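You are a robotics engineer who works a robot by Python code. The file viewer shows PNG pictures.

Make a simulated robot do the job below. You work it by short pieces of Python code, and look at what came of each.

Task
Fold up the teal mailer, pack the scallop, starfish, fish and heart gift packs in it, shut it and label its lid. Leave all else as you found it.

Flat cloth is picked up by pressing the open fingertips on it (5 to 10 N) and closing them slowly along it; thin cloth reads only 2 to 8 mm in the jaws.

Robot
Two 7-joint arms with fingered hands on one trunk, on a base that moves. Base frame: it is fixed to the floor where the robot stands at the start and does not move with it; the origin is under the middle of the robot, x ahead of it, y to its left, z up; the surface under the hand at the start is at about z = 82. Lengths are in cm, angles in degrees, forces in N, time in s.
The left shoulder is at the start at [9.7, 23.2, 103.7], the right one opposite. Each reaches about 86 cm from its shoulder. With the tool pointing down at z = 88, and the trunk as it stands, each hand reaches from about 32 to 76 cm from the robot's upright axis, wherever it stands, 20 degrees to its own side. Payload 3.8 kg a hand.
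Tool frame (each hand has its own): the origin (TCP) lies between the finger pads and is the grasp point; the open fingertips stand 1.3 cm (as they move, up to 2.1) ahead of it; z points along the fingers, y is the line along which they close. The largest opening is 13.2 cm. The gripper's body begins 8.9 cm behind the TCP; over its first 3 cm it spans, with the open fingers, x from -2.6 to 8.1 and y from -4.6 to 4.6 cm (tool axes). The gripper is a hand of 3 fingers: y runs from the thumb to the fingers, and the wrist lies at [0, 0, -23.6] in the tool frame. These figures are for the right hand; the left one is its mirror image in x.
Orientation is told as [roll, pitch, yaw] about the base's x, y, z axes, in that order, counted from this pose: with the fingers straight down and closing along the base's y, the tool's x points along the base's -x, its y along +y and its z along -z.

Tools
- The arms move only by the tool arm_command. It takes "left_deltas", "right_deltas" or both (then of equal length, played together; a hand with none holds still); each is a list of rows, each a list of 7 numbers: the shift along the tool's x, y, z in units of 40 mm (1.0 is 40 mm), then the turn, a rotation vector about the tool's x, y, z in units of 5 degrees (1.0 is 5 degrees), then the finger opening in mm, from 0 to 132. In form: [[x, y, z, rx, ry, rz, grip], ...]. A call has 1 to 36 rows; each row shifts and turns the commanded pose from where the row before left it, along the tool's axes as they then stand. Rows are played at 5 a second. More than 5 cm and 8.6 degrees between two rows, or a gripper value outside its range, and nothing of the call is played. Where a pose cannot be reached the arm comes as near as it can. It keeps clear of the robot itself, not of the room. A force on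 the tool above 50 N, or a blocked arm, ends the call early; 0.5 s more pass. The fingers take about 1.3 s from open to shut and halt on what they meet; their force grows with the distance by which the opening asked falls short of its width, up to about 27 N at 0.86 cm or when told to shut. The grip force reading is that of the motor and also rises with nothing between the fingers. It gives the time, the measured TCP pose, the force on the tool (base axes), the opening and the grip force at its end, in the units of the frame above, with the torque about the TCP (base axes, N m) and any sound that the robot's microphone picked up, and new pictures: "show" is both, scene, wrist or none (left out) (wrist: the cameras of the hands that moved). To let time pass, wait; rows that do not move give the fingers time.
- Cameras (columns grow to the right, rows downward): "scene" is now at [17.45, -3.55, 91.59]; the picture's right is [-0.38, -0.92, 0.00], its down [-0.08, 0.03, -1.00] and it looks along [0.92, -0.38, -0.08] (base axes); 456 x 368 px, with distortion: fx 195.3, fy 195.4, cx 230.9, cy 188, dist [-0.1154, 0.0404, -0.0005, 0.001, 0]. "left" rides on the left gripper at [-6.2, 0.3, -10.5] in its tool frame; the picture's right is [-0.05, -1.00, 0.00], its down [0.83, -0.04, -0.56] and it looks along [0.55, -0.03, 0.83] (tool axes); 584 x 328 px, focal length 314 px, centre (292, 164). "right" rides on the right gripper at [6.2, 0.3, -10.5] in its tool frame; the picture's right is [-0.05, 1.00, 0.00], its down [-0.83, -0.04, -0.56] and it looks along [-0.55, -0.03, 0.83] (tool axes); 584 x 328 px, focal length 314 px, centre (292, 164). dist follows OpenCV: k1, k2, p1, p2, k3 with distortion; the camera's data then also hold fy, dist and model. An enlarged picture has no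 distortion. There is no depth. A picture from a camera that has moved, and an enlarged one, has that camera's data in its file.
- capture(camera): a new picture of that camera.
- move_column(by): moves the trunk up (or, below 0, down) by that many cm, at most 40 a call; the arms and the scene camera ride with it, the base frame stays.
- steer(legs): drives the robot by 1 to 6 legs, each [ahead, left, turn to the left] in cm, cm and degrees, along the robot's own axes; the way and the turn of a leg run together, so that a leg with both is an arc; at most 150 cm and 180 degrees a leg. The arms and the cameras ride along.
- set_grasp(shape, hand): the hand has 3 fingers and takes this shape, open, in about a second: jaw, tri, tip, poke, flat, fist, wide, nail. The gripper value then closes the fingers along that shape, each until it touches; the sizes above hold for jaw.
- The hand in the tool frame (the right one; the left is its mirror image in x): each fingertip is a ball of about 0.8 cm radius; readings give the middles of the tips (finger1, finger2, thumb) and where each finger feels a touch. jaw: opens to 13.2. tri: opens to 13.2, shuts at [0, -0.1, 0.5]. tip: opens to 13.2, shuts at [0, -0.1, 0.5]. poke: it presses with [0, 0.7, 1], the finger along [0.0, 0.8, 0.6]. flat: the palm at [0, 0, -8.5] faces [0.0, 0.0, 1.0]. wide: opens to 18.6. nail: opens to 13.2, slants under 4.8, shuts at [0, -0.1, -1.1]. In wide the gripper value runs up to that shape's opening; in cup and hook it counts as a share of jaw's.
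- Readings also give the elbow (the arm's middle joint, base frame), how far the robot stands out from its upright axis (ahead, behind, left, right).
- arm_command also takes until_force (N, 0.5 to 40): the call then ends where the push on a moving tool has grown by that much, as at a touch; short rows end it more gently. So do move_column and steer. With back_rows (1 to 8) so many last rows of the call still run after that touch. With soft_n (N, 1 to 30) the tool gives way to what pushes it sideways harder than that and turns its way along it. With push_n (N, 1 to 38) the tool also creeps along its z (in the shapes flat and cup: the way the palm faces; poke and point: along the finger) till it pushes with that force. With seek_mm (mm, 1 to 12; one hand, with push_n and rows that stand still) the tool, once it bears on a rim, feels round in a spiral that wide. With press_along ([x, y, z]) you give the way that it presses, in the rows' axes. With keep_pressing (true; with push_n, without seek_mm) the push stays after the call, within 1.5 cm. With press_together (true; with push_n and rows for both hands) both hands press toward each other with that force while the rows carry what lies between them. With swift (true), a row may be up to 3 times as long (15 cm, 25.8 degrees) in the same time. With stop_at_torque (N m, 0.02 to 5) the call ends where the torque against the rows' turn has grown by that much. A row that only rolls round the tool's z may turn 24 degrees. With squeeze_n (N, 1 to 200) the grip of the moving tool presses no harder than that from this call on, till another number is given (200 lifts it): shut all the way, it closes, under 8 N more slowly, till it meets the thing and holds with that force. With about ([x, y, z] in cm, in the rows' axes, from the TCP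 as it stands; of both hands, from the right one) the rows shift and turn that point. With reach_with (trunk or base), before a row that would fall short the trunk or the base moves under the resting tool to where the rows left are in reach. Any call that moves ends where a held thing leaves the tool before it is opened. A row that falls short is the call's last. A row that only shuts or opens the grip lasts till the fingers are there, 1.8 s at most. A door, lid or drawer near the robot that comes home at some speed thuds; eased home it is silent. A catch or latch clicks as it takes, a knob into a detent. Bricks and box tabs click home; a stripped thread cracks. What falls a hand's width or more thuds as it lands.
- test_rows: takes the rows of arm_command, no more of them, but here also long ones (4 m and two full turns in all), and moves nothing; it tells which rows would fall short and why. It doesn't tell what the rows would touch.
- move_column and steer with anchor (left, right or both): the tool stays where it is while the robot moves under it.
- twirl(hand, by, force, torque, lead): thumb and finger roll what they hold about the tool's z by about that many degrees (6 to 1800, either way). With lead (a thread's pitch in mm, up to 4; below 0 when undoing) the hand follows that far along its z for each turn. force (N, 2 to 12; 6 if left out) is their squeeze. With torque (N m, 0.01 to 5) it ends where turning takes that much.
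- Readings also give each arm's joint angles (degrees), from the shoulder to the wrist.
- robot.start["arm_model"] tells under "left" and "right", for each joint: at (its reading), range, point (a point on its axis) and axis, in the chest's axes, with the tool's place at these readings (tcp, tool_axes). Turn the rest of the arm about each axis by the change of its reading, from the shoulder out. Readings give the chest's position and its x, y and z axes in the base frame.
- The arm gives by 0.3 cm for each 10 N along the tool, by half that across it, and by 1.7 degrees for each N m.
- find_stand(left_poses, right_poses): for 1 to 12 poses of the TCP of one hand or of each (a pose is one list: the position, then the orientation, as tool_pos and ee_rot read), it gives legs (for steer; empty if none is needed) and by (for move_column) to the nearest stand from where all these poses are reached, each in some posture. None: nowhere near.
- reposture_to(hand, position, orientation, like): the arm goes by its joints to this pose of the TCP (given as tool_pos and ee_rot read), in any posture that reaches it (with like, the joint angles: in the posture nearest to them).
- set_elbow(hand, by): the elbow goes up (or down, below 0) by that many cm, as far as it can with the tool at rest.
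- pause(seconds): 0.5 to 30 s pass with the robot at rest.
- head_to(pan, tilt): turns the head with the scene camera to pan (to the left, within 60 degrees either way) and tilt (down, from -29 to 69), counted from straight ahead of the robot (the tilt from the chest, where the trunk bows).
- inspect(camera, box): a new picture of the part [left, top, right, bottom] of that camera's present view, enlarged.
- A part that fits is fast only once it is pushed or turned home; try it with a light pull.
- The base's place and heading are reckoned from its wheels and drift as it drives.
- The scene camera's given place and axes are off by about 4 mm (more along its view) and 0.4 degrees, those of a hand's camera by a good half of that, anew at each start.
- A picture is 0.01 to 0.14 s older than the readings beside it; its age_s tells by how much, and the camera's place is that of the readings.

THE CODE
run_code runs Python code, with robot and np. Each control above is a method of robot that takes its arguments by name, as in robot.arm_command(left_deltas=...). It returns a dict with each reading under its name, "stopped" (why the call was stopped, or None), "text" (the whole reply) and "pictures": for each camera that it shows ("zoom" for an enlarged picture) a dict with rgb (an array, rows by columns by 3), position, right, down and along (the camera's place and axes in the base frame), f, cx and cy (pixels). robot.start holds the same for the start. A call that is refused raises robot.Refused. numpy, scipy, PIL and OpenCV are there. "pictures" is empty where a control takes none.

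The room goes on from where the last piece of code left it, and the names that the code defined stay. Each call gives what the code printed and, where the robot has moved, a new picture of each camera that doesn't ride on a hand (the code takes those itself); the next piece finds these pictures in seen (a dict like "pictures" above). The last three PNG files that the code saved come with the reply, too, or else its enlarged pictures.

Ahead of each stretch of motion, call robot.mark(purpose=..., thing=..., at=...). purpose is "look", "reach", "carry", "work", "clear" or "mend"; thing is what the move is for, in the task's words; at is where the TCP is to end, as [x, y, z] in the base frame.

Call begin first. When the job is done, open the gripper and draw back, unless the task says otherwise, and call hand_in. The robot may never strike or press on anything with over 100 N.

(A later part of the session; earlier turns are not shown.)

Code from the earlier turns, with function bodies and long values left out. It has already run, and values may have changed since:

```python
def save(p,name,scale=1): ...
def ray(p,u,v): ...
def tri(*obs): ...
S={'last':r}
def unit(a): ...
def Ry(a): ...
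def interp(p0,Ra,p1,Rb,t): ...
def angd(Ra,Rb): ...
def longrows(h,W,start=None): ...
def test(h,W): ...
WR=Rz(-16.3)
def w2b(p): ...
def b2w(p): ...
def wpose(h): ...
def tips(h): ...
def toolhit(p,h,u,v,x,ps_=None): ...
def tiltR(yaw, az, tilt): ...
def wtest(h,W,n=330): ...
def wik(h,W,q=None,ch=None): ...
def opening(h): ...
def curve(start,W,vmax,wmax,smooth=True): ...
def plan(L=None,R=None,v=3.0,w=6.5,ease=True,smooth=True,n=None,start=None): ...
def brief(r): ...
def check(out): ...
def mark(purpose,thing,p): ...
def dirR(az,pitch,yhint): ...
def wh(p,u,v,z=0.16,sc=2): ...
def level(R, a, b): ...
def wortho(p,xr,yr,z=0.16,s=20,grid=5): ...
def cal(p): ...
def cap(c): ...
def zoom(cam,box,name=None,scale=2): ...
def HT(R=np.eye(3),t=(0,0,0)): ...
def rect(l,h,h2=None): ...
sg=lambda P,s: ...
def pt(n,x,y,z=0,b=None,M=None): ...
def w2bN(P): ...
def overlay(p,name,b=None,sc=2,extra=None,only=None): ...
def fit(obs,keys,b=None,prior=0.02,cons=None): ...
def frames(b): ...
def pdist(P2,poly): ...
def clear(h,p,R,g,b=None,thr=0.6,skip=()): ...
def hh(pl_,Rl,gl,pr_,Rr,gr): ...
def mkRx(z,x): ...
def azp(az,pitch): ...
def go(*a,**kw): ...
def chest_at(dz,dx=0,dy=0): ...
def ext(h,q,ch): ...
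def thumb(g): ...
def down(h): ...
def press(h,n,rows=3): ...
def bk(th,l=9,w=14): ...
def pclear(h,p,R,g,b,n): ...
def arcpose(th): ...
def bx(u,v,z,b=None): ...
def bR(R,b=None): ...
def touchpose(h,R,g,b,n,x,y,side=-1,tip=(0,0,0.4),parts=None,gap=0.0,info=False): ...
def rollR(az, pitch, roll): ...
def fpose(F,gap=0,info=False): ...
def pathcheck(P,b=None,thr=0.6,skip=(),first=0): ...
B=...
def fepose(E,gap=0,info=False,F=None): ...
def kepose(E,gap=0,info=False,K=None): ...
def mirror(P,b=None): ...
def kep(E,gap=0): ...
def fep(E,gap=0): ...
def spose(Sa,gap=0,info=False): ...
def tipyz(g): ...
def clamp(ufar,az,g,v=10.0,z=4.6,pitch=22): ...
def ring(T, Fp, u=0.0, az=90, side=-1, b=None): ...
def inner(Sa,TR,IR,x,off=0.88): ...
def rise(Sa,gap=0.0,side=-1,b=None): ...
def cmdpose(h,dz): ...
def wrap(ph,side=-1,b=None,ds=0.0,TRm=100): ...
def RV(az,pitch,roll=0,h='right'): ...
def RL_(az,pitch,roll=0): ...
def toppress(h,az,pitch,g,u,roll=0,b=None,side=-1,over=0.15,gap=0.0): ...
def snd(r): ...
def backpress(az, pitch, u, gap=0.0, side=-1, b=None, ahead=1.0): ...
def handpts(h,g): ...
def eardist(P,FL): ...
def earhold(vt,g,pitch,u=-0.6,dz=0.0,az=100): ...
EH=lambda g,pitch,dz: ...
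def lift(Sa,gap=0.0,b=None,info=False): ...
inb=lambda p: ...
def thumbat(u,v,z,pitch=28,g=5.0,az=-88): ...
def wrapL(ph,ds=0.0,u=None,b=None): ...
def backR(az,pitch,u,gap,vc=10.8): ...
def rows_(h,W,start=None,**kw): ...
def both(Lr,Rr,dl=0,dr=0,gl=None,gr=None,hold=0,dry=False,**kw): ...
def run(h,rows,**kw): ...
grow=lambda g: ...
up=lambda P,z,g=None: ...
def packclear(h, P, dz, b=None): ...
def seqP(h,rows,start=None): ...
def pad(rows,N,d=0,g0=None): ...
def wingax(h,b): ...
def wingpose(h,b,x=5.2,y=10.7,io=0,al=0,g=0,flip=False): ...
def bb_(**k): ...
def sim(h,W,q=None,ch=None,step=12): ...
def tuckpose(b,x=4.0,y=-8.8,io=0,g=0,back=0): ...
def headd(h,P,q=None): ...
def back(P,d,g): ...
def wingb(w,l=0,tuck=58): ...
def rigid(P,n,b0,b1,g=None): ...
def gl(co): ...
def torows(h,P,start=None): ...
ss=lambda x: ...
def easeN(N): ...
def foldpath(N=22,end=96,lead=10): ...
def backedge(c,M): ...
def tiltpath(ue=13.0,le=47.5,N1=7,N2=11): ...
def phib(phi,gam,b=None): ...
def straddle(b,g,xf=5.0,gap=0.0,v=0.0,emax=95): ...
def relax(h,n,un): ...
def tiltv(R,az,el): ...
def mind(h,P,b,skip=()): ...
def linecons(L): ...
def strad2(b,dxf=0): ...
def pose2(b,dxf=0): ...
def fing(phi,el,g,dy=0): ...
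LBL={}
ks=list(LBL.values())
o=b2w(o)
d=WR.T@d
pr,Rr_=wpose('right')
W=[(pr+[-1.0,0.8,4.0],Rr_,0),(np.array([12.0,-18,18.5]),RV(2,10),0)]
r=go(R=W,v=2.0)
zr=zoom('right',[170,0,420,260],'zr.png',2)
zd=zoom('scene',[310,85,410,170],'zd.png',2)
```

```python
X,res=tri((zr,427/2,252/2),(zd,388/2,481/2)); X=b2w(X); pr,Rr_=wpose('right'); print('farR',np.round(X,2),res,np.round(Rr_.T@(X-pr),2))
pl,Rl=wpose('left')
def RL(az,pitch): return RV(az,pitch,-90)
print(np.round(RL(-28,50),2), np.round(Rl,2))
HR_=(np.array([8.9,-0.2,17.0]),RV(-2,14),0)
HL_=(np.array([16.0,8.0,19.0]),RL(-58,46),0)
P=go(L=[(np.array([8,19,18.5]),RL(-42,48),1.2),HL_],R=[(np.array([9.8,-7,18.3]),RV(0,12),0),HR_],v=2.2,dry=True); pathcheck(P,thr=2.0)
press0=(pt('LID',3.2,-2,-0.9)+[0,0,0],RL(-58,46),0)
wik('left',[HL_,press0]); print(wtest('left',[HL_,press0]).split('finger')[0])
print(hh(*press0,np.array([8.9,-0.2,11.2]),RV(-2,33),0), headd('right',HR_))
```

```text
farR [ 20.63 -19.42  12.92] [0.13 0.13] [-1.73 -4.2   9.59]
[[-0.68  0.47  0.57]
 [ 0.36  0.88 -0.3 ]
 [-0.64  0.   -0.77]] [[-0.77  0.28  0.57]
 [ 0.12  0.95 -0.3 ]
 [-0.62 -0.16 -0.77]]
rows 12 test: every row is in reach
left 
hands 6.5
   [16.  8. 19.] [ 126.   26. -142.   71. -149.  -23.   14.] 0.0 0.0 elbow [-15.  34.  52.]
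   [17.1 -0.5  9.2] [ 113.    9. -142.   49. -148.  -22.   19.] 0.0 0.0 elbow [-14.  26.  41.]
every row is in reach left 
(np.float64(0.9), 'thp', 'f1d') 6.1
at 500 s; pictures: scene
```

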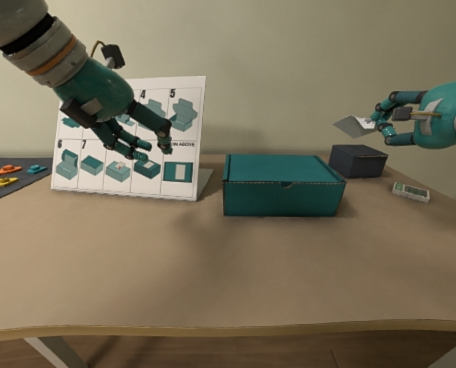

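```python
Rlow=(np.array([8.9,-0.2,11.2]),RV(-2,33),0)
for az,pt_,ro in [(-58,46,-90),(-68,44,-90),(-75,40,-90),(-62,45,-115),(-62,45,-135),(-62,45,-65)]:
    R=RV(az,pt_,ro); P=(pt('LID',2.9,-1.5,-0.9)-R[:,2]*0.4,R,0); H=(np.array([16.5,8.0,19.0]),R,0)
    o=sim('left',[H,P]); print(az,pt_,ro,hh(*P,*Rlow),np.round(o[-1][0]),round(o[-1][1],1),wtest('left',[H,P])[:30],clear('left',*P,B,1.5))
```

```text
-58 46 -90 (np.float64(1.2), 'thp', 'f1d') [  93.   20.  -87.   51.  -74.   33. -106.] 0.0 every row is in reach left fin LID:f2T- -0.8
-68 44 -90 (np.float64(1.5), 'thm', 'f1d') [  88.   17.  -76.   41.  -65.   41. -132.] 0.0 every row is in reach left fin K:f2d+ 1.2 LID:f2T- -0.8
-75 40 -90 (np.float64(1.9), 'thm', 'f1T') [  85.   13.  -64.   30.  -63.   49. -151.] 0.0 every row is in reach left fin K:f2d+ 0.9 LID:f2T- -0.9
-62 45 -115 (np.float64(2.2), 'thp', 'f1d') [ 91.  20. -84.  48. -69.  35. -92.] 0.0 every row is in reach left fin K:f1T+ 1.5 LID:f2T- -0.9
-62 45 -135 (np.float64(3.3), 'thp', 'f1d') [ 91.  20. -84.  48. -68.  34. -72.] 0.0 every row is in reach left fin K:f1T+ 1.2 LID:f2T- -0.8
-62 45 -65 (np.float64(1.3), 'thm', 'f1T') [  89.   19.  -79.   48.  -74.   37. -141.] 0.0 every row is in reach left fin K:f2d+ 1.3 LID:f2T- -0.6
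at 500 s; pictures: scene
```

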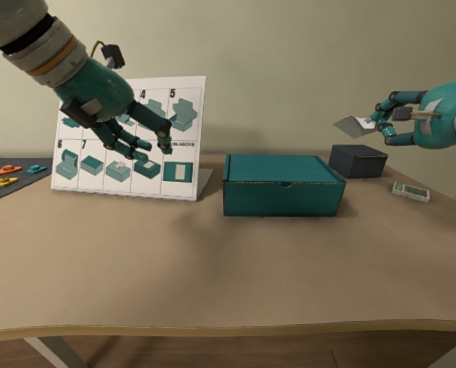

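```python
RLp=RV(-62,47,-115); HL_=(np.array([16.5,7.5,19.0]),RLp,0)
WL_=[(np.array([8.5,19,18.5]),RV(-44,49,-108),1.2),HL_]; WR_=[(np.array([9.8,-7,18.3]),RV(0,12),0),HR_]
P=go(L=WL_,R=WR_,v=2.2,dry=True); bad=pathcheck(P,thr=2.0)
if not bad:
    mark('carry','label',HR_[0])
    r=go(L=WL_,R=WR_,v=2.2,may_stop=True); snd(r); print(r['left_joint angles'])
pl_=cap('left'); overlay(pl_,'l.png',B,2); pr_=cap('right'); overlay(pr_,'r.png',B,2); zz=zoom('scene',[215,80,365,222],'zz.png',2)
```

```text
rows 12 test: every row is in reach
left 
hands 6.7
t=502.7 stopped=None
 L p=[16.07, 7.52, 19.11] z=[0.32, -0.6, -0.73] y=[0.65, 0.7, -0.29] F=[0.0, 1.0, 0.5] open=0.00 gf=26.7
 R p=[9.03, -0.23, 17.07] z=[0.97, -0.04, -0.24] y=[0.24, -0.01, 0.97] F=[-0.2, 0.0, 0.6] open=0.00 gf=9.8
  right_touch: [[0.6, 0.44, 0.39], [-0.9, -0.07, 0.33], [-0.11, 0.17, 0.43]]
  left joints allow a turn about the tool's z of: [220.0, -130.0]
  right joints allow a turn about the tool's z of: [130.0, -330.0]
[127.1, 22.1, -147.9, 65.6, -140.9, -30.8, 33.4]
at 503 s; pictures: scene, l.png, r.png, zz.png
```

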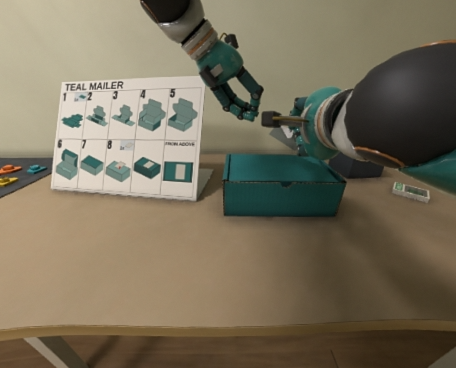

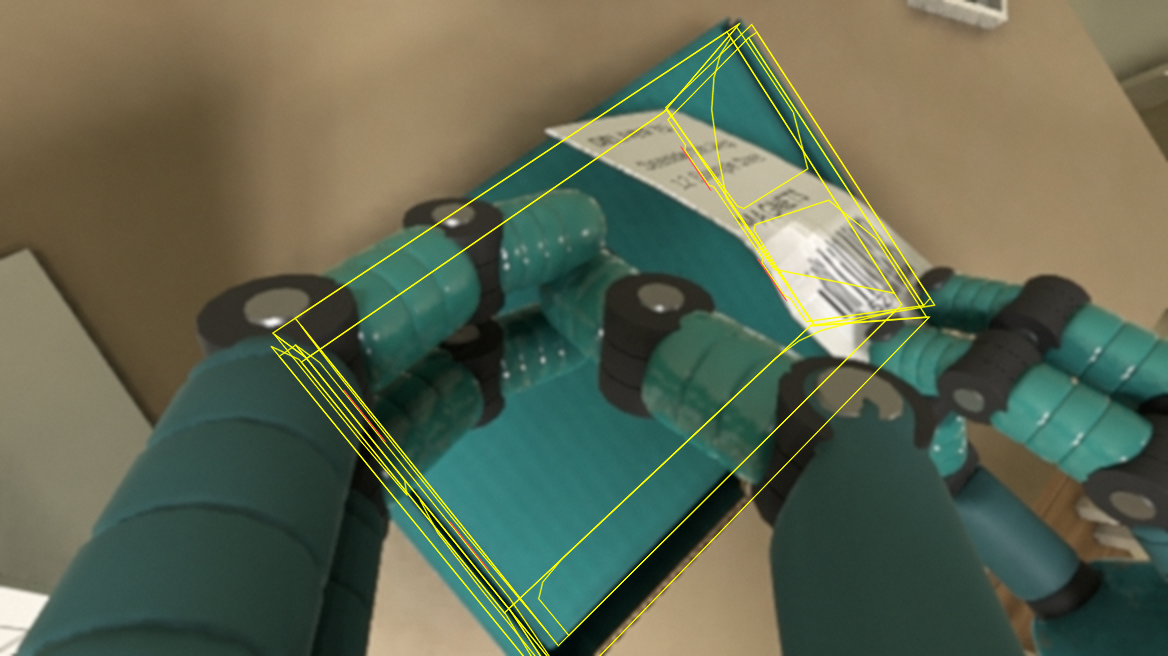

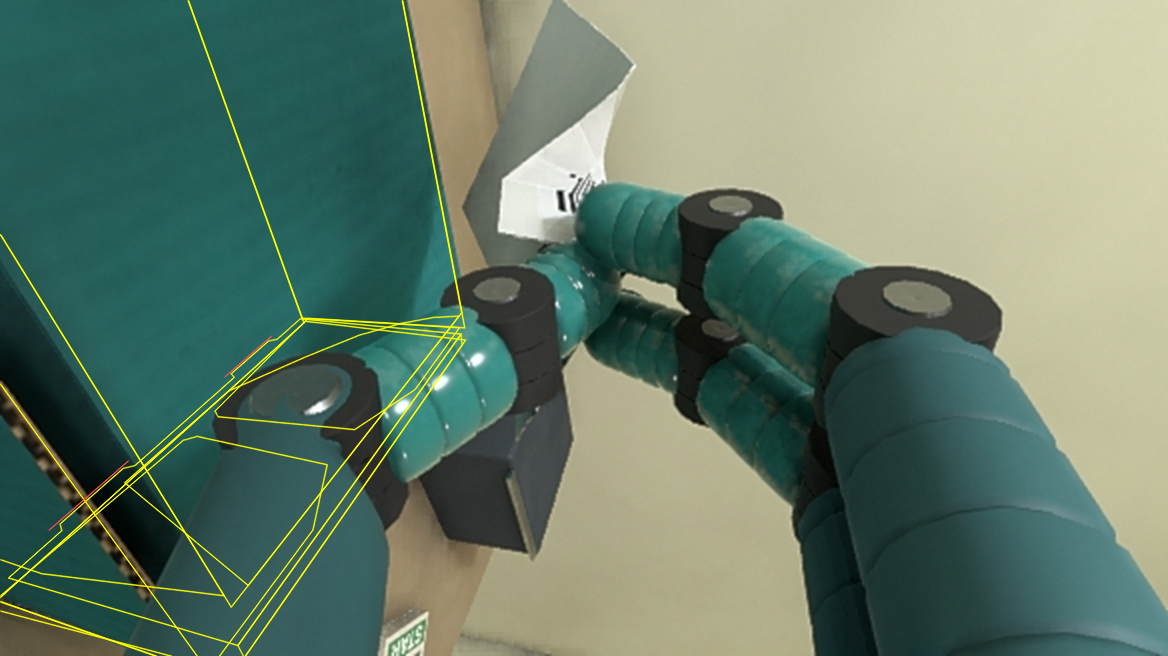

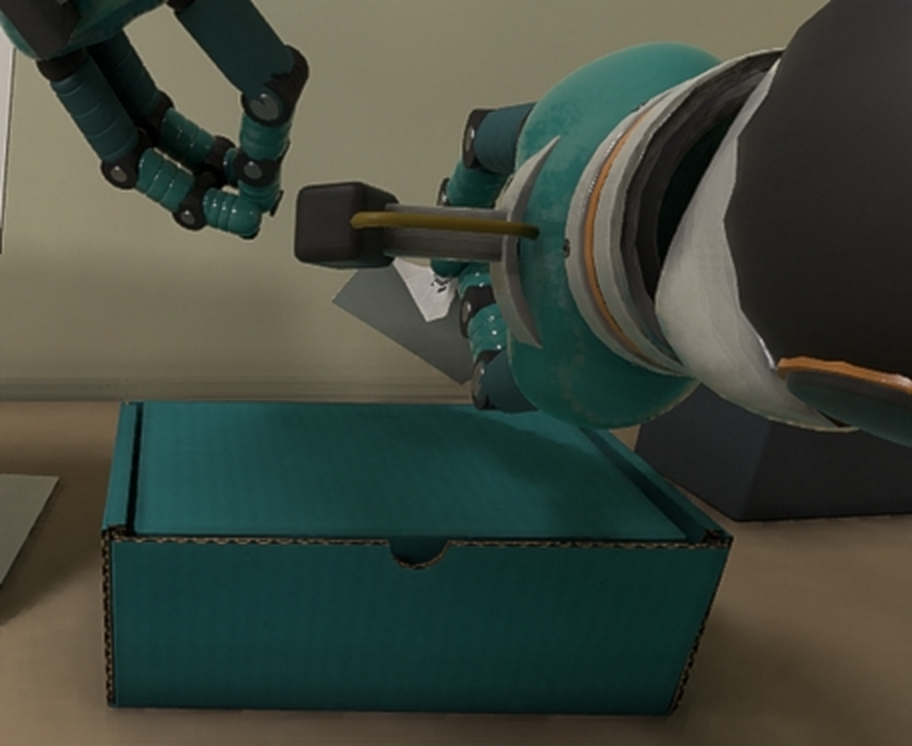

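```python
r=run('right',grow(0)*3,squeeze_n=2); print(r.get('right_touch'),r['right_fingertips'])
pl_=cap('left'); save(pl_,'l.png',2); pr_=cap('right'); save(pr_,'r.png',2); zz=zoom('scene',[215,80,365,222],'zz.png',2)
```

```text
t=503.8 stopped=None
 L p=[16.07, 7.53, 19.06] z=[0.32, -0.6, -0.73] y=[0.65, 0.7, -0.29] F=[0.5, -0.3, 0.3] open=0.00 gf=27.0
 R p=[9.02, -0.26, 17.06] z=[0.97, -0.04, -0.24] y=[0.24, -0.01, 0.97] F=[-0.4, -0.2, 0.0] open=0.00 gf=2.5
  left_mean force: [0.14, -0.09, -0.03]
  right_mean force: [0.04, -0.19, -0.08]
  right_touch: [[0.56, 0.41, 0.39], [-0.83, -0.08, 0.37], [-0.05, 0.1, 0.44]]
  right joints allow a turn about the tool's z of: [130.0, -330.0]
[[0.56, 0.41, 0.39], [-0.83, -0.08, 0.37], [-0.05, 0.1, 0.44]] [[1.24, 0.65, 0.38], [-1.22, 0.56, 0.57], [-0.03, -0.36, 0.42]]
at 506 s; pictures: scene, l.png, r.png, zz.png
```

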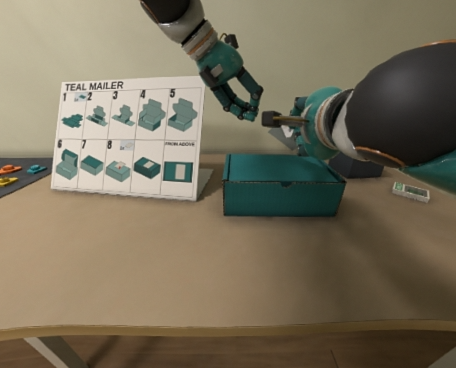

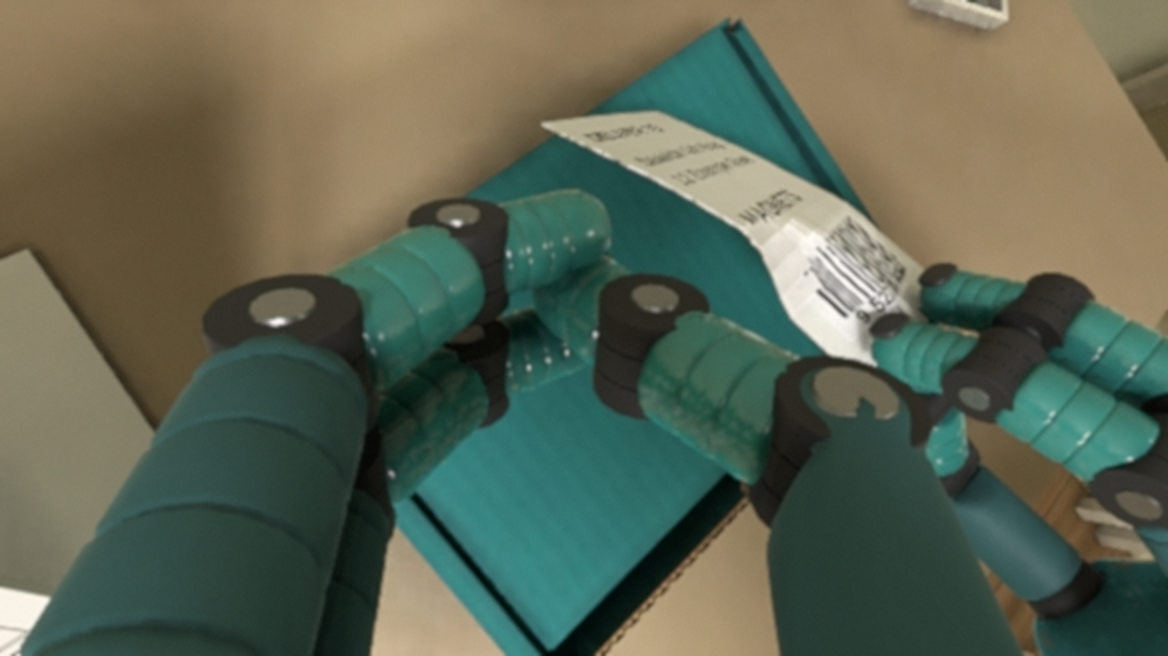

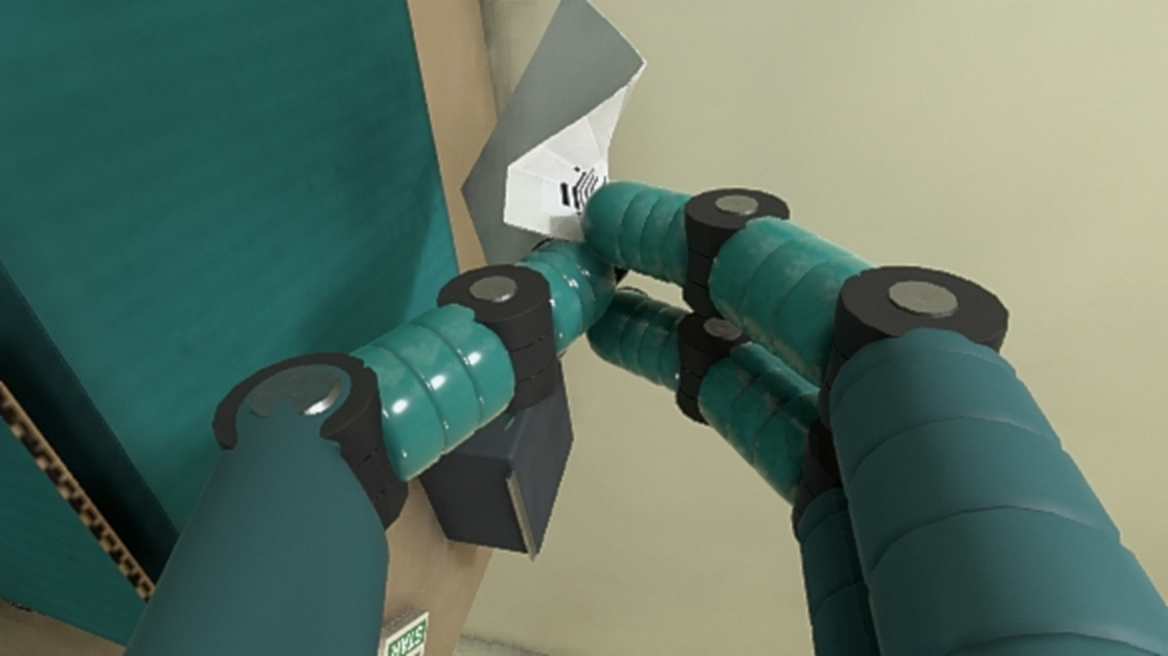

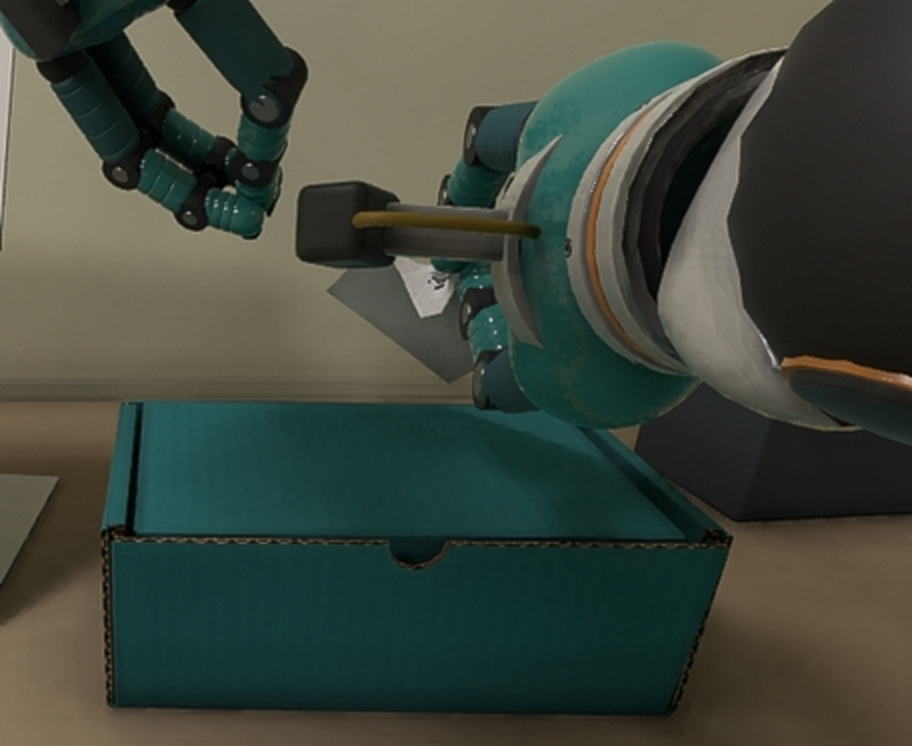

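```python
zl=zoom('left',[255,30,485,200],'zl.png',2); zr=zoom('right',[200,0,380,150],'zr.png',2); zs=zoom('scene',[255,112,305,160],'zs.png',2)
```

```text
at 509 s; pictures: zl.png, zr.png, zs.png
```

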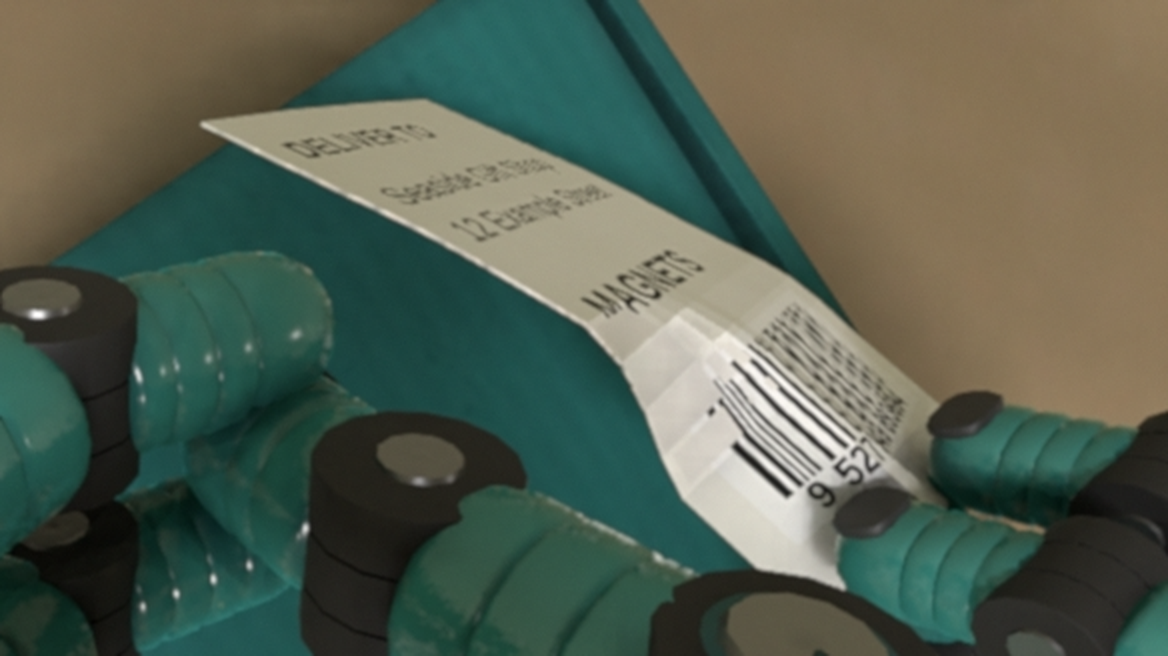

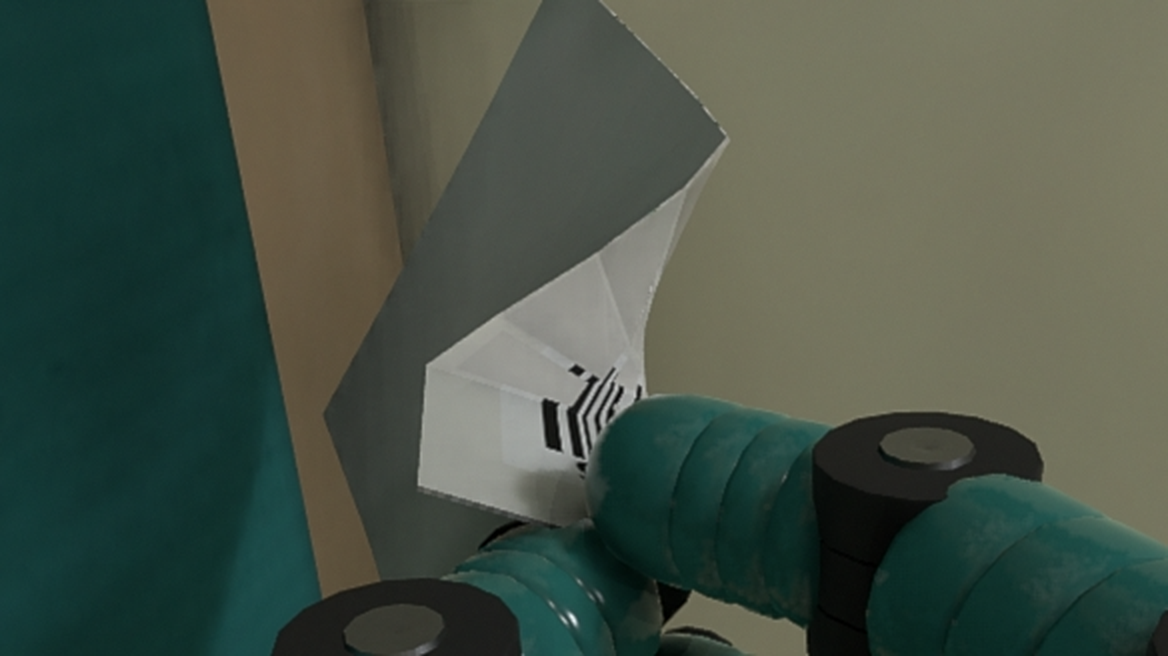

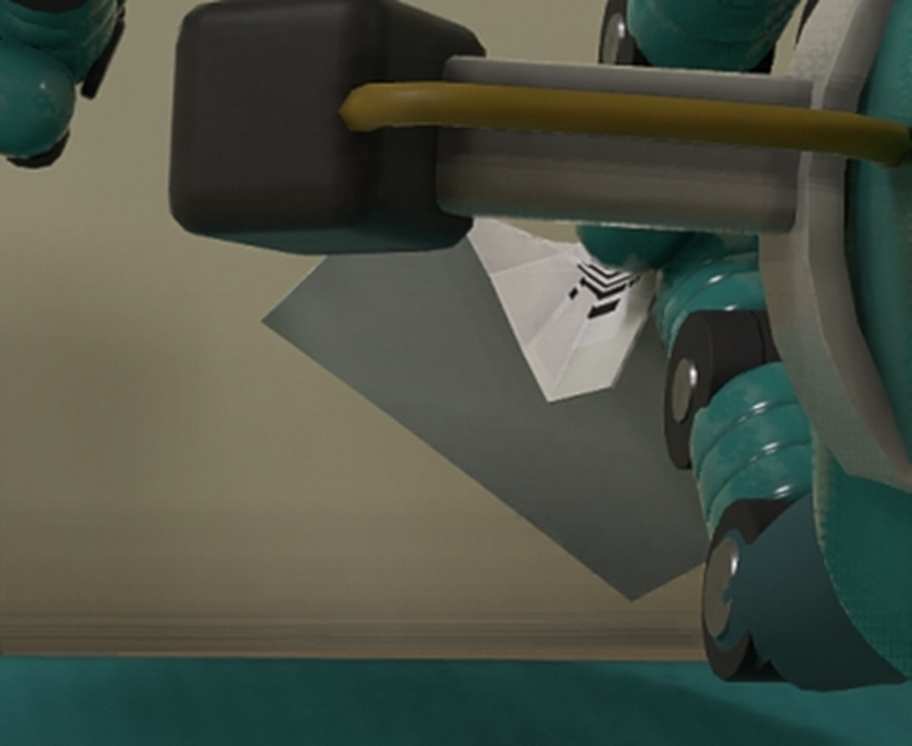

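```python
def T3(*o):
    X,res=tri(*[(p,u/2,v/2) for p,u,v in o]); X=b2w(X); print(np.round(X,2),res); return X
fL=T3((zl,201,124),(zs,262,321)); fR=T3((zl,426,99),(zr,323,413),(zs,633,601)); k3=T3((zl,588,328),(zr,728,138)); k1=T3((zl,683,496),(zr,427,365),(zs,551,402)); nL=T3((zr,418,487),(zs,612,386))
ew=unit(fL-fR); el=fL-k3; print('w',np.linalg.norm(fL-fR),'l',np.linalg.norm(el),'angle',np.degrees(np.arccos(unit(el)@ew))); el=unit(el-ew*(el@ew)); en=np.cross(el,ew); print(np.round([el,ew,en],2))
obs=[(pl_,2,[('LID',14.65,10.55,549,651),('LID',0,-10.55,722,24)]),(zz,2,[('LID',14.65,10.55,135,535),('LID',14.65,-10.55,684,540),('LID',0,10.55,143,403),('F',8.1,-11.5,102,539),('F',8.1,11.5,733,546),('F',0,-11.5,110,706),('F',0,11.5,675,714)])]
LC=linecons([(pl_,2,'LID',0,470,192),(pl_,2,'TUCK',0,725,478),(pr_,2,'LID',0,409,1),(pr_,2,'LID',0,456,268),(pr_,2,'TUCK',0,1,265),(pr_,2,'TUCK',0,178,530)])
b=fit(obs,['u','v','yaw','LID','K','F'],b=B,cons=LC); print(np.round(LC(b,frames(b)),2)); B.update(b)
print(np.round([pt('LID',0,0),pt('LID',14.65,0),pt('LID',7.33,-2)],2))
```

```text
[20.25  3.27 14.06] [0.16 0.16]
[18.92 -2.91  9.89] [0.09 0.17 0.22]
[14.82  2.56 17.49] [0. 0.]
[11.37  1.1  14.96] [0.11 0.16 0.23]
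[ 9.89  0.6  15.45] [0.1 0.1]
w 7.575681578691476 l 6.464570401009741 angle 93.14014666464575
[[ 0.85  0.15 -0.5 ]
 [ 0.18  0.82  0.55]
 [ 0.49 -0.56  0.67]]
{'u': 12.32, 'v': 1.77, 'yaw': -1.75, 'LID': 97.09, 'K': 84.91, 'F': 86.67} res [0.37 0.2  0.06 0.2  0.1  0.23 0.24 0.11 0.4 ]
[-0.22  0.15 -0.19 -0.06  0.16  0.08]
[[20.49  1.52  8.31]
 [ 5.96  1.96  7.8 ]
 [13.16 -0.25  8.06]]
at 509 s; pictures: none, as the robot has not moved
```

```python
pr,Rr_=wpose('right'); Fc=(fL+fR)/2; E0=np.stack([el,ew,en],1)
def labpose(tau,h,x=1.55,y=-2.0):
    E1=bR(Ry(tau)); Q=E1@E0.T; tgt=pt('LID',x,y,-0.15)+[0,0,h]
    return (tgt+Q@(pr-Fc),Q@Rr_,0),(lambda X:tgt+Q@(X-Fc))
PRl,mp=labpose(31,1.0); print(np.round(PRl[0],2),np.round(PRl[1][:,2],2),np.round(PRl[1][:,1],2),[np.round(mp(X),1).tolist() for X in (fL,fR,k3,k1,nL)])
PR0,_=labpose(31,0); print('R low',clear('right',*PR0,B,2),headd('right',PR0),headd('right',(PR0[0]+[-4.5,0,1],PR0[1],1.5)))
Pp,inf=touchpose('left',RLp,0,B,'LID',3.0,-2,info=True); print(inf)
Pp,inf=touchpose('left',RLp,0,B,'LID',3.0+(3.0-inf[1][0]),-2+(-2-inf[1][1]),info=True); print(np.round(Pp[0],2),inf,hh(*Pp,*PR0),np.round([Pp[0]+RLp@np.array(t) for t in S['last']['left_fingertips']],1))
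WL_=[(Pp[0]+[-0.3,3.5,7],RLp,0),(Pp[0]+[0,0.8,4.0],RLp,0)]
Rr,PR=rows_('right',[PRl],v=1.2,w=4.5); Lr,PL=rows_('left',WL_,n=8)
N=len(Rr)+2; Lr=pad(Lr,N,d=N-8); Rr=pad(Rr,N); print(N,min(hh(*a,*c)[0] for a,c in zip(seqP('left',Lr),seqP('right',Rr))))
Xs=[Rr_.T@(X-pr) for X in (fL,fR,k3,k1,nL)]; print('lowest label point',[round(min((P[0]+P[1]@x)[2] for x in Xs),1) for P in PR])
both(Lr,Rr,dry=True); print(wtest('left',WL_+[Pp])[:200])
```

```text
[ 8.14  0.5  14.02] [ 0.98 -0.02 -0.19] [0.17 0.56 0.81] [[19.0, 3.4, 9.4], [18.8, -4.2, 9.4], [13.5, 3.9, 12.7], [10.4, 0.8, 11.5], [9.0, 0.4, 12.2]]
R low F:thm- 1.6 5.6 1.9
('f2T', [3.6, -1.2])
[17.83 -0.95 10.23] ('f2T', [3.0, -2.0]) (np.float64(3.3), 'thp', 'f2T') [[18.9 -1.6 10.6]
 [17.4 -0.4  9.1]
 [17.9 -1.1 10.1]]
12 4.4
lowest label point [np.float64(9.8), np.float64(9.7), np.float64(9.6), np.float64(9.6), np.float64(9.5), np.float64(9.4), np.float64(9.4), np.float64(9.4), np.float64(9.4), np.float64(9.4)]
rows 12 every row is in reach
left 
every row is in reach left fingertips at the last pose, as now bent (base frame): [[61.9, -21.2, 92.6], [60.7, -19.8, 91.1], [61.1, -20.5, 92.1]]
at 512 s; pictures: scene
```

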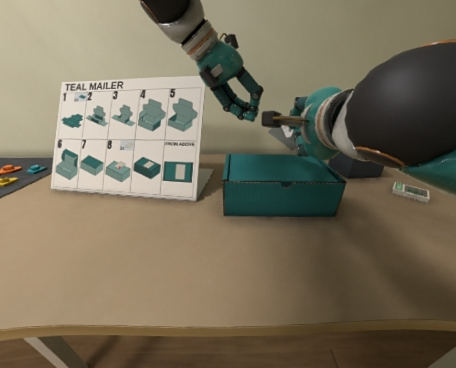

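```python
mark('carry','label',PR0[0])
r=both(Lr,Rr); snd(r); print(r.get('right_touch'))
pl_=cap('left'); overlay(pl_,'l.png',B,2); pr_=cap('right'); overlay(pr_,'r.png',B,2); zz=zoom('scene',[240,110,340,200],'zz.png',2)
```

```text
t=515.3 stopped=None
 L p=[18.19, -0.1, 14.19] z=[0.32, -0.6, -0.73] y=[0.65, 0.7, -0.29] F=[-0.3, 0.0, 0.2] open=0.00 gf=26.8
 R p=[8.06, 0.49, 14.12] z=[0.98, -0.02, -0.19] y=[0.17, 0.56, 0.81] F=[0.2, -0.3, 0.2] open=0.00 gf=2.9
  right_touch: [[0.66, 0.36, 0.44], [-0.66, 0.13, 0.32], [-0.09, 0.02, 0.39]]
  left joints allow a turn about the tool's z of: [220.0, -120.0]
  right joints allow a turn about the tool's z of: [170.0, -300.0]
[[0.66, 0.36, 0.44], [-0.66, 0.13, 0.32], [-0.09, 0.02, 0.39]]
at 518 s; pictures: scene, l.png, r.png, zz.png
```

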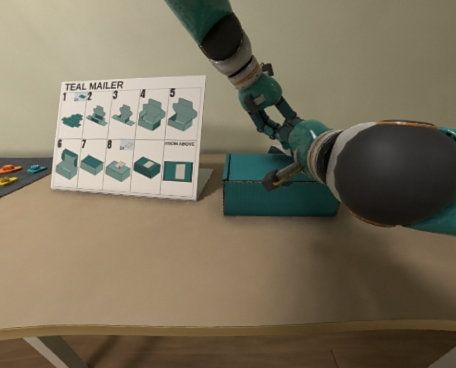

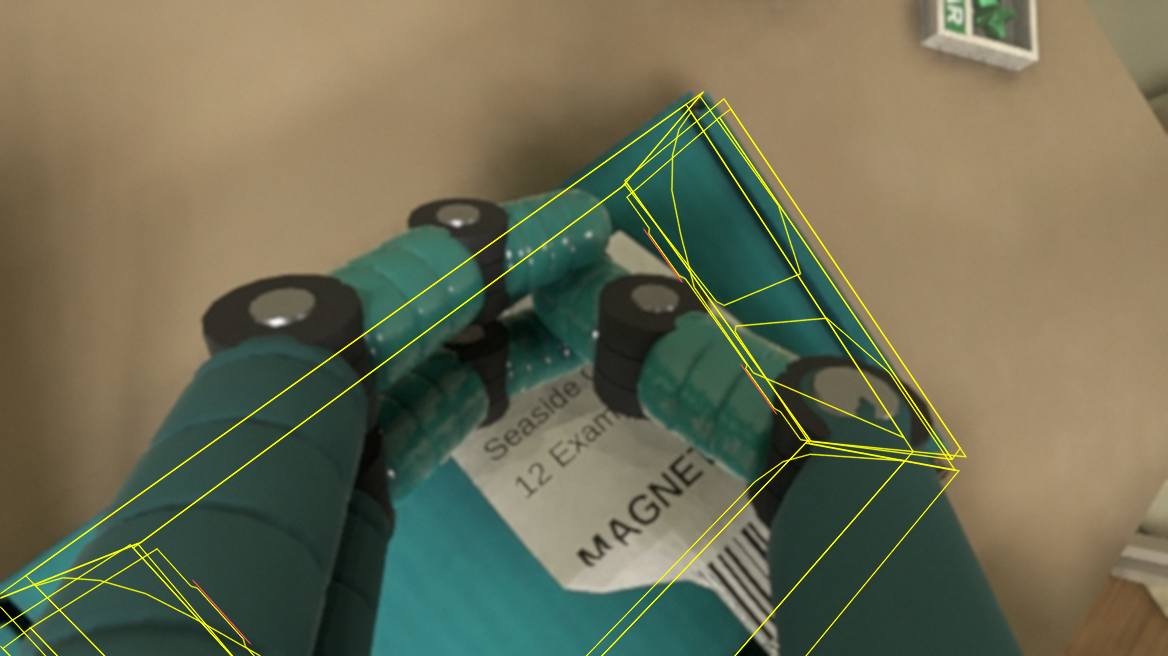

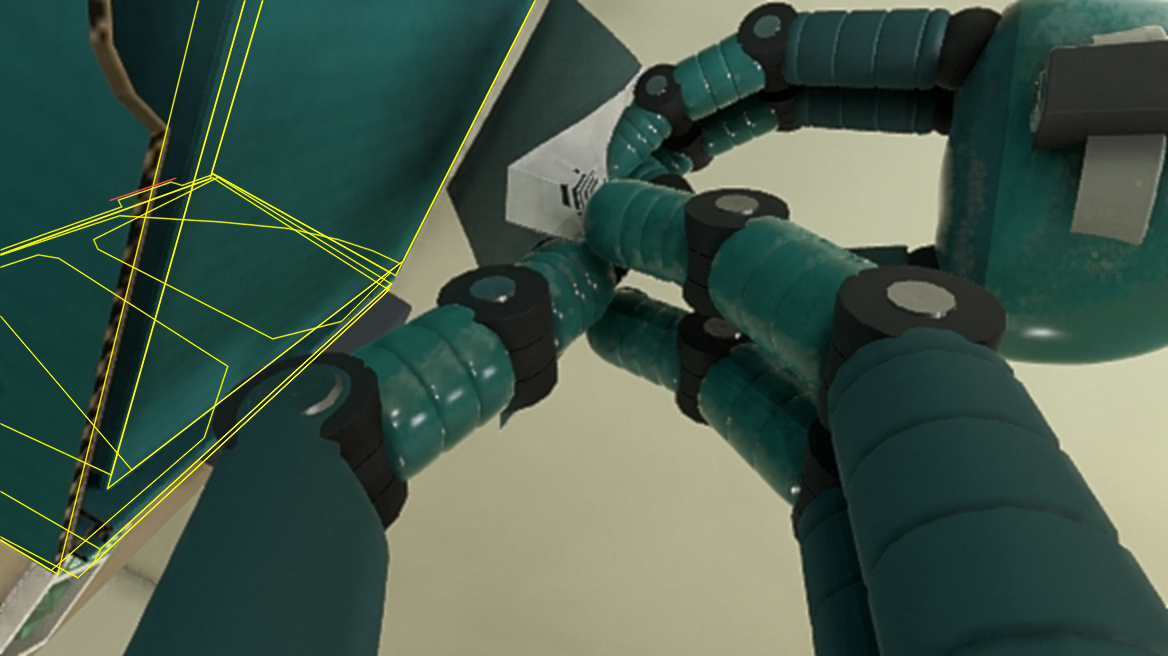

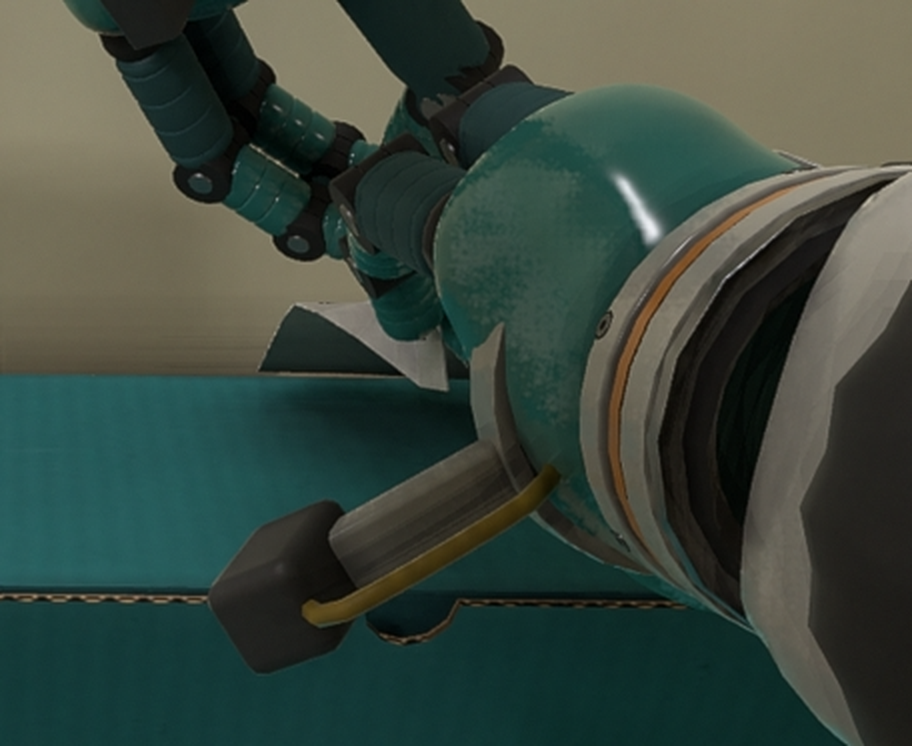

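```python
fR2=T3((pl_,617,229),(pr_,447,187)); k32=T3((pl_,567,589),(pr_,641,66),(zz,295,304))
o,d=ray(zz,258/2,371/2); o=b2w(o); d=WR.T@d; fL2=o+d*((fR2[0]+0.2-o[0])/d[0]); print(np.round(fL2,2))
Mi=np.linalg.inv(frames(B)['LID']); print([np.round((Mi@np.r_[X,1])[:3],2).tolist() for X in (fL2,fR2,k32)])
```

```text
[18.46 -4.09  8.92] [0.03 0.03]
[13.5   3.58 12.68] [0.12 0.21 0.33]
[18.66  3.06  9.16]
[[1.86, 1.5, -0.92], [1.85, -5.7, -0.68], [6.94, 1.86, -4.65]]
at 518 s; pictures: none, as the robot has not moved
```

```python
pr,Rr_=wpose('right'); pl,Rl=wpose('left')
Rr,PR=rows_('right',[(pr+[0.25,0.05,-0.7],Rr_,0)],n=3)
tp=Pp[0]+[0.2,0,0]
Lr,PL=rows_('left',[(tp+[0,0,2.2],RLp,0)],n=3)
mark('work','label',tp)
r=both(Lr,Rr)
r=go(L=[(tp+[0,0,-0.6],RLp,0)],v=0.6,ease=False,until_force=4); snd(r); print(r.get('left_touch'),r.get('right_touch'))
pl_=cap('left'); save(pl_,'l.png',2); pr_=cap('right'); save(pr_,'r.png',2); zz=zoom('scene',[240,110,340,200],'zz.png',2)
```

```text
t=519.0 stopped=None
 L p=[18.0, -0.83, 12.36] z=[0.32, -0.6, -0.73] y=[0.65, 0.7, -0.29] F=[-0.3, -0.3, 0.1] open=0.00 gf=26.8
 R p=[8.36, 0.54, 13.34] z=[0.98, -0.02, -0.19] y=[0.17, 0.56, 0.81] F=[-0.6, -0.7, -0.6] open=0.00 gf=1.8
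  right_touch: [[0.56, 0.35, 0.52], [-0.72, 0.08, 0.39], [-0.11, 0.12, 0.46]]
  left joints allow a turn about the tool's z of: [220.0, -120.0]
  right joints allow a turn about the tool's z of: [170.0, -300.0]
t=521.2 stopped=stopped in row 5 (left hand): the force on the tool changed by as much as was asked; the commanded pose now lies on the row's line, as far along as the tool got
 L p=[18.0, -1.06, 10.34] z=[0.32, -0.6, -0.73] y=[0.65, 0.7, -0.29] F=[-0.6, 0.5, 1.4] open=0.00 gf=26.7
 R p=[8.38, 0.52, 13.3] z=[0.98, -0.02, -0.19] y=[0.17, 0.56, 0.81] F=[0.9, -0.3, -0.6] open=0.00 gf=2.3
  right_touch: [[0.7, 0.39, 0.49], [-0.69, 0.1, 0.65], [0.03, -0.01, 0.66]]
  left joints allow a turn about the tool's z of: [220.0, -120.0]
  stopped in row 5 (left hand): the force on the tool changed by as much as was asked; the commanded pose now lies on the row's line, as far along as the tool got
None [[0.7, 0.39, 0.49], [-0.69, 0.1, 0.65], [0.03, -0.01, 0.66]]
at 523 s; pictures: scene, l.png, r.png, zz.png
```

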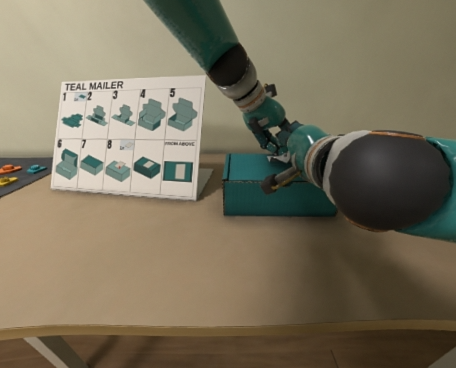

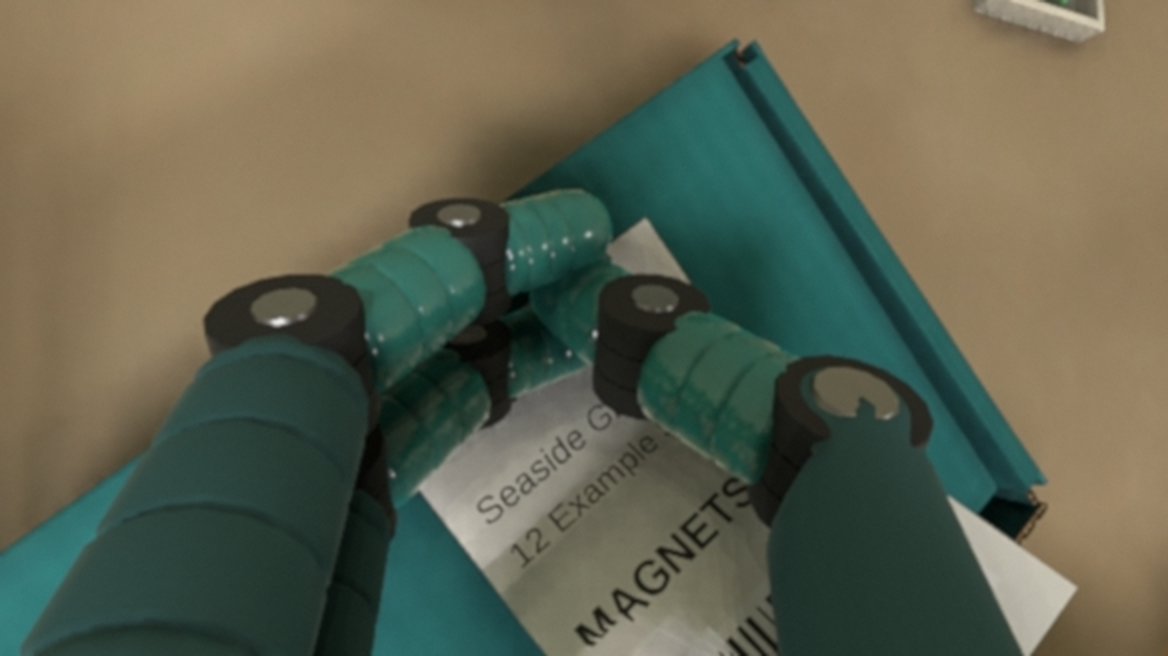

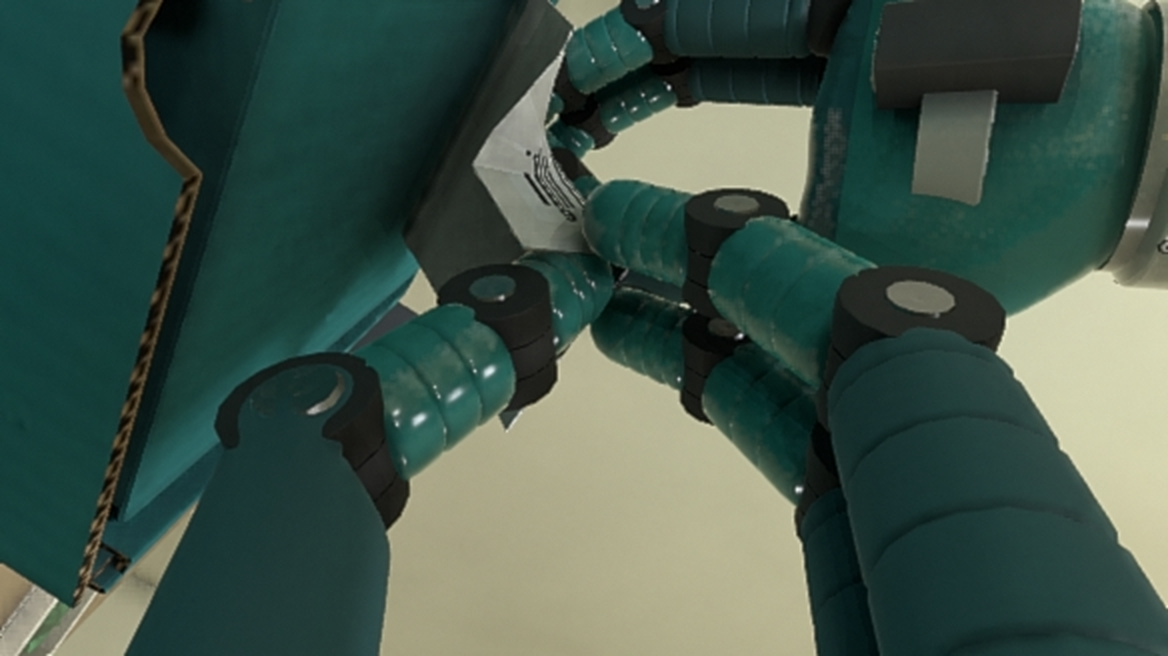

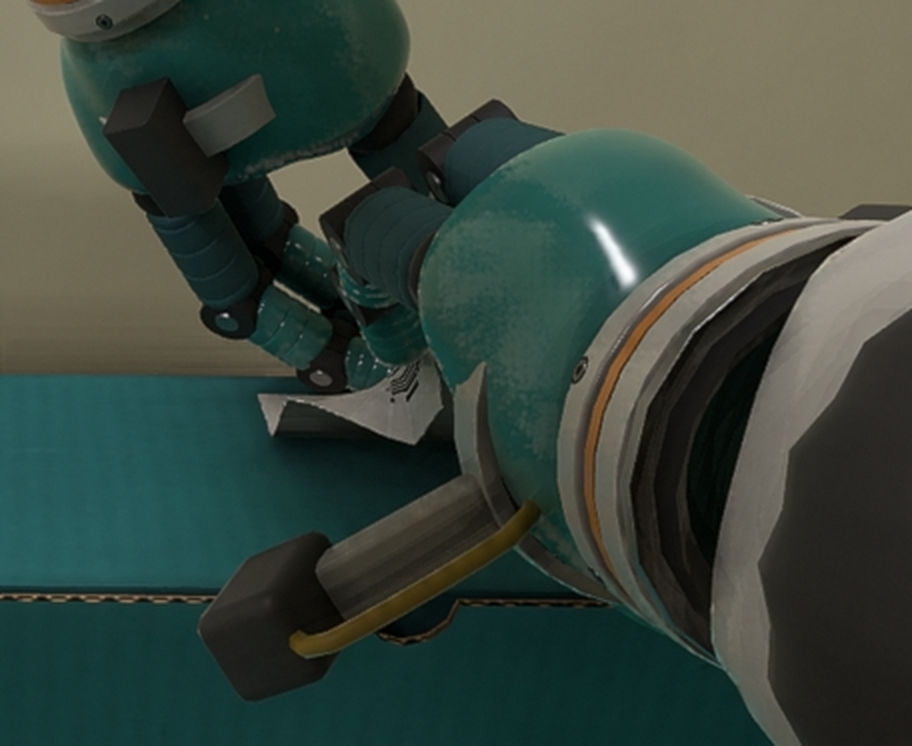

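```python
r=press('left',3,rows=2)
pr,Rr_=wpose('right')
Rr,PR=rows_('right',[(pr+Rr_[:,1]*0.6,Rr_,2.2)],n=3); print(clear('right',*PR[-1],B,2.0))
r=run('right',Rr+grow(2.2)); snd(r); print(r.get('left_touch'),r.get('right_touch'))
pl_=cap('left'); save(pl_,'l.png',2); pr_=cap('right'); save(pr_,'r.png',2); zz=zoom('scene',[240,110,340,200],'zz.png',2)
```

```text
t=526.2 stopped=None
 L p=[18.01, -1.04, 10.3] z=[0.32, -0.6, -0.73] y=[0.66, 0.7, -0.29] F=[1.6, 0.1, 3.3] open=0.00 gf=26.9
 R p=[8.38, 0.52, 13.31] z=[0.98, -0.02, -0.19] y=[0.17, 0.56, 0.81] F=[-0.3, 0.2, -0.2] open=0.00 gf=1.6
  left_mean force: [0.73, -0.37, 2.03]
  left_still pressing with: 3
  right_mean force: [0.47, -0.45, -0.74]
  right_touch: [[0.51, 0.4, 0.49], [-0.7, 0.12, 0.58], [0.12, 0.07, 0.67]]
  left joints allow a turn about the tool's z of: [220.0, -120.0]

t=527.9 stopped=None
 L p=[17.91, -1.06, 10.22] z=[0.32, -0.6, -0.73] y=[0.65, 0.7, -0.29] F=[1.0, 0.7, 3.1] open=0.00 gf=27.0
 R p=[8.37, 1.05, 13.84] z=[0.98, -0.02, -0.19] y=[0.17, 0.56, 0.81] F=[0.2, -0.2, 0.2] open=3.09 gf=0.1
  left_still pressing with: 3
  right joints allow a turn about the tool's z of: [170.0, -300.0]
None None
at 530 s; pictures: scene, l.png, r.png, zz.png
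```

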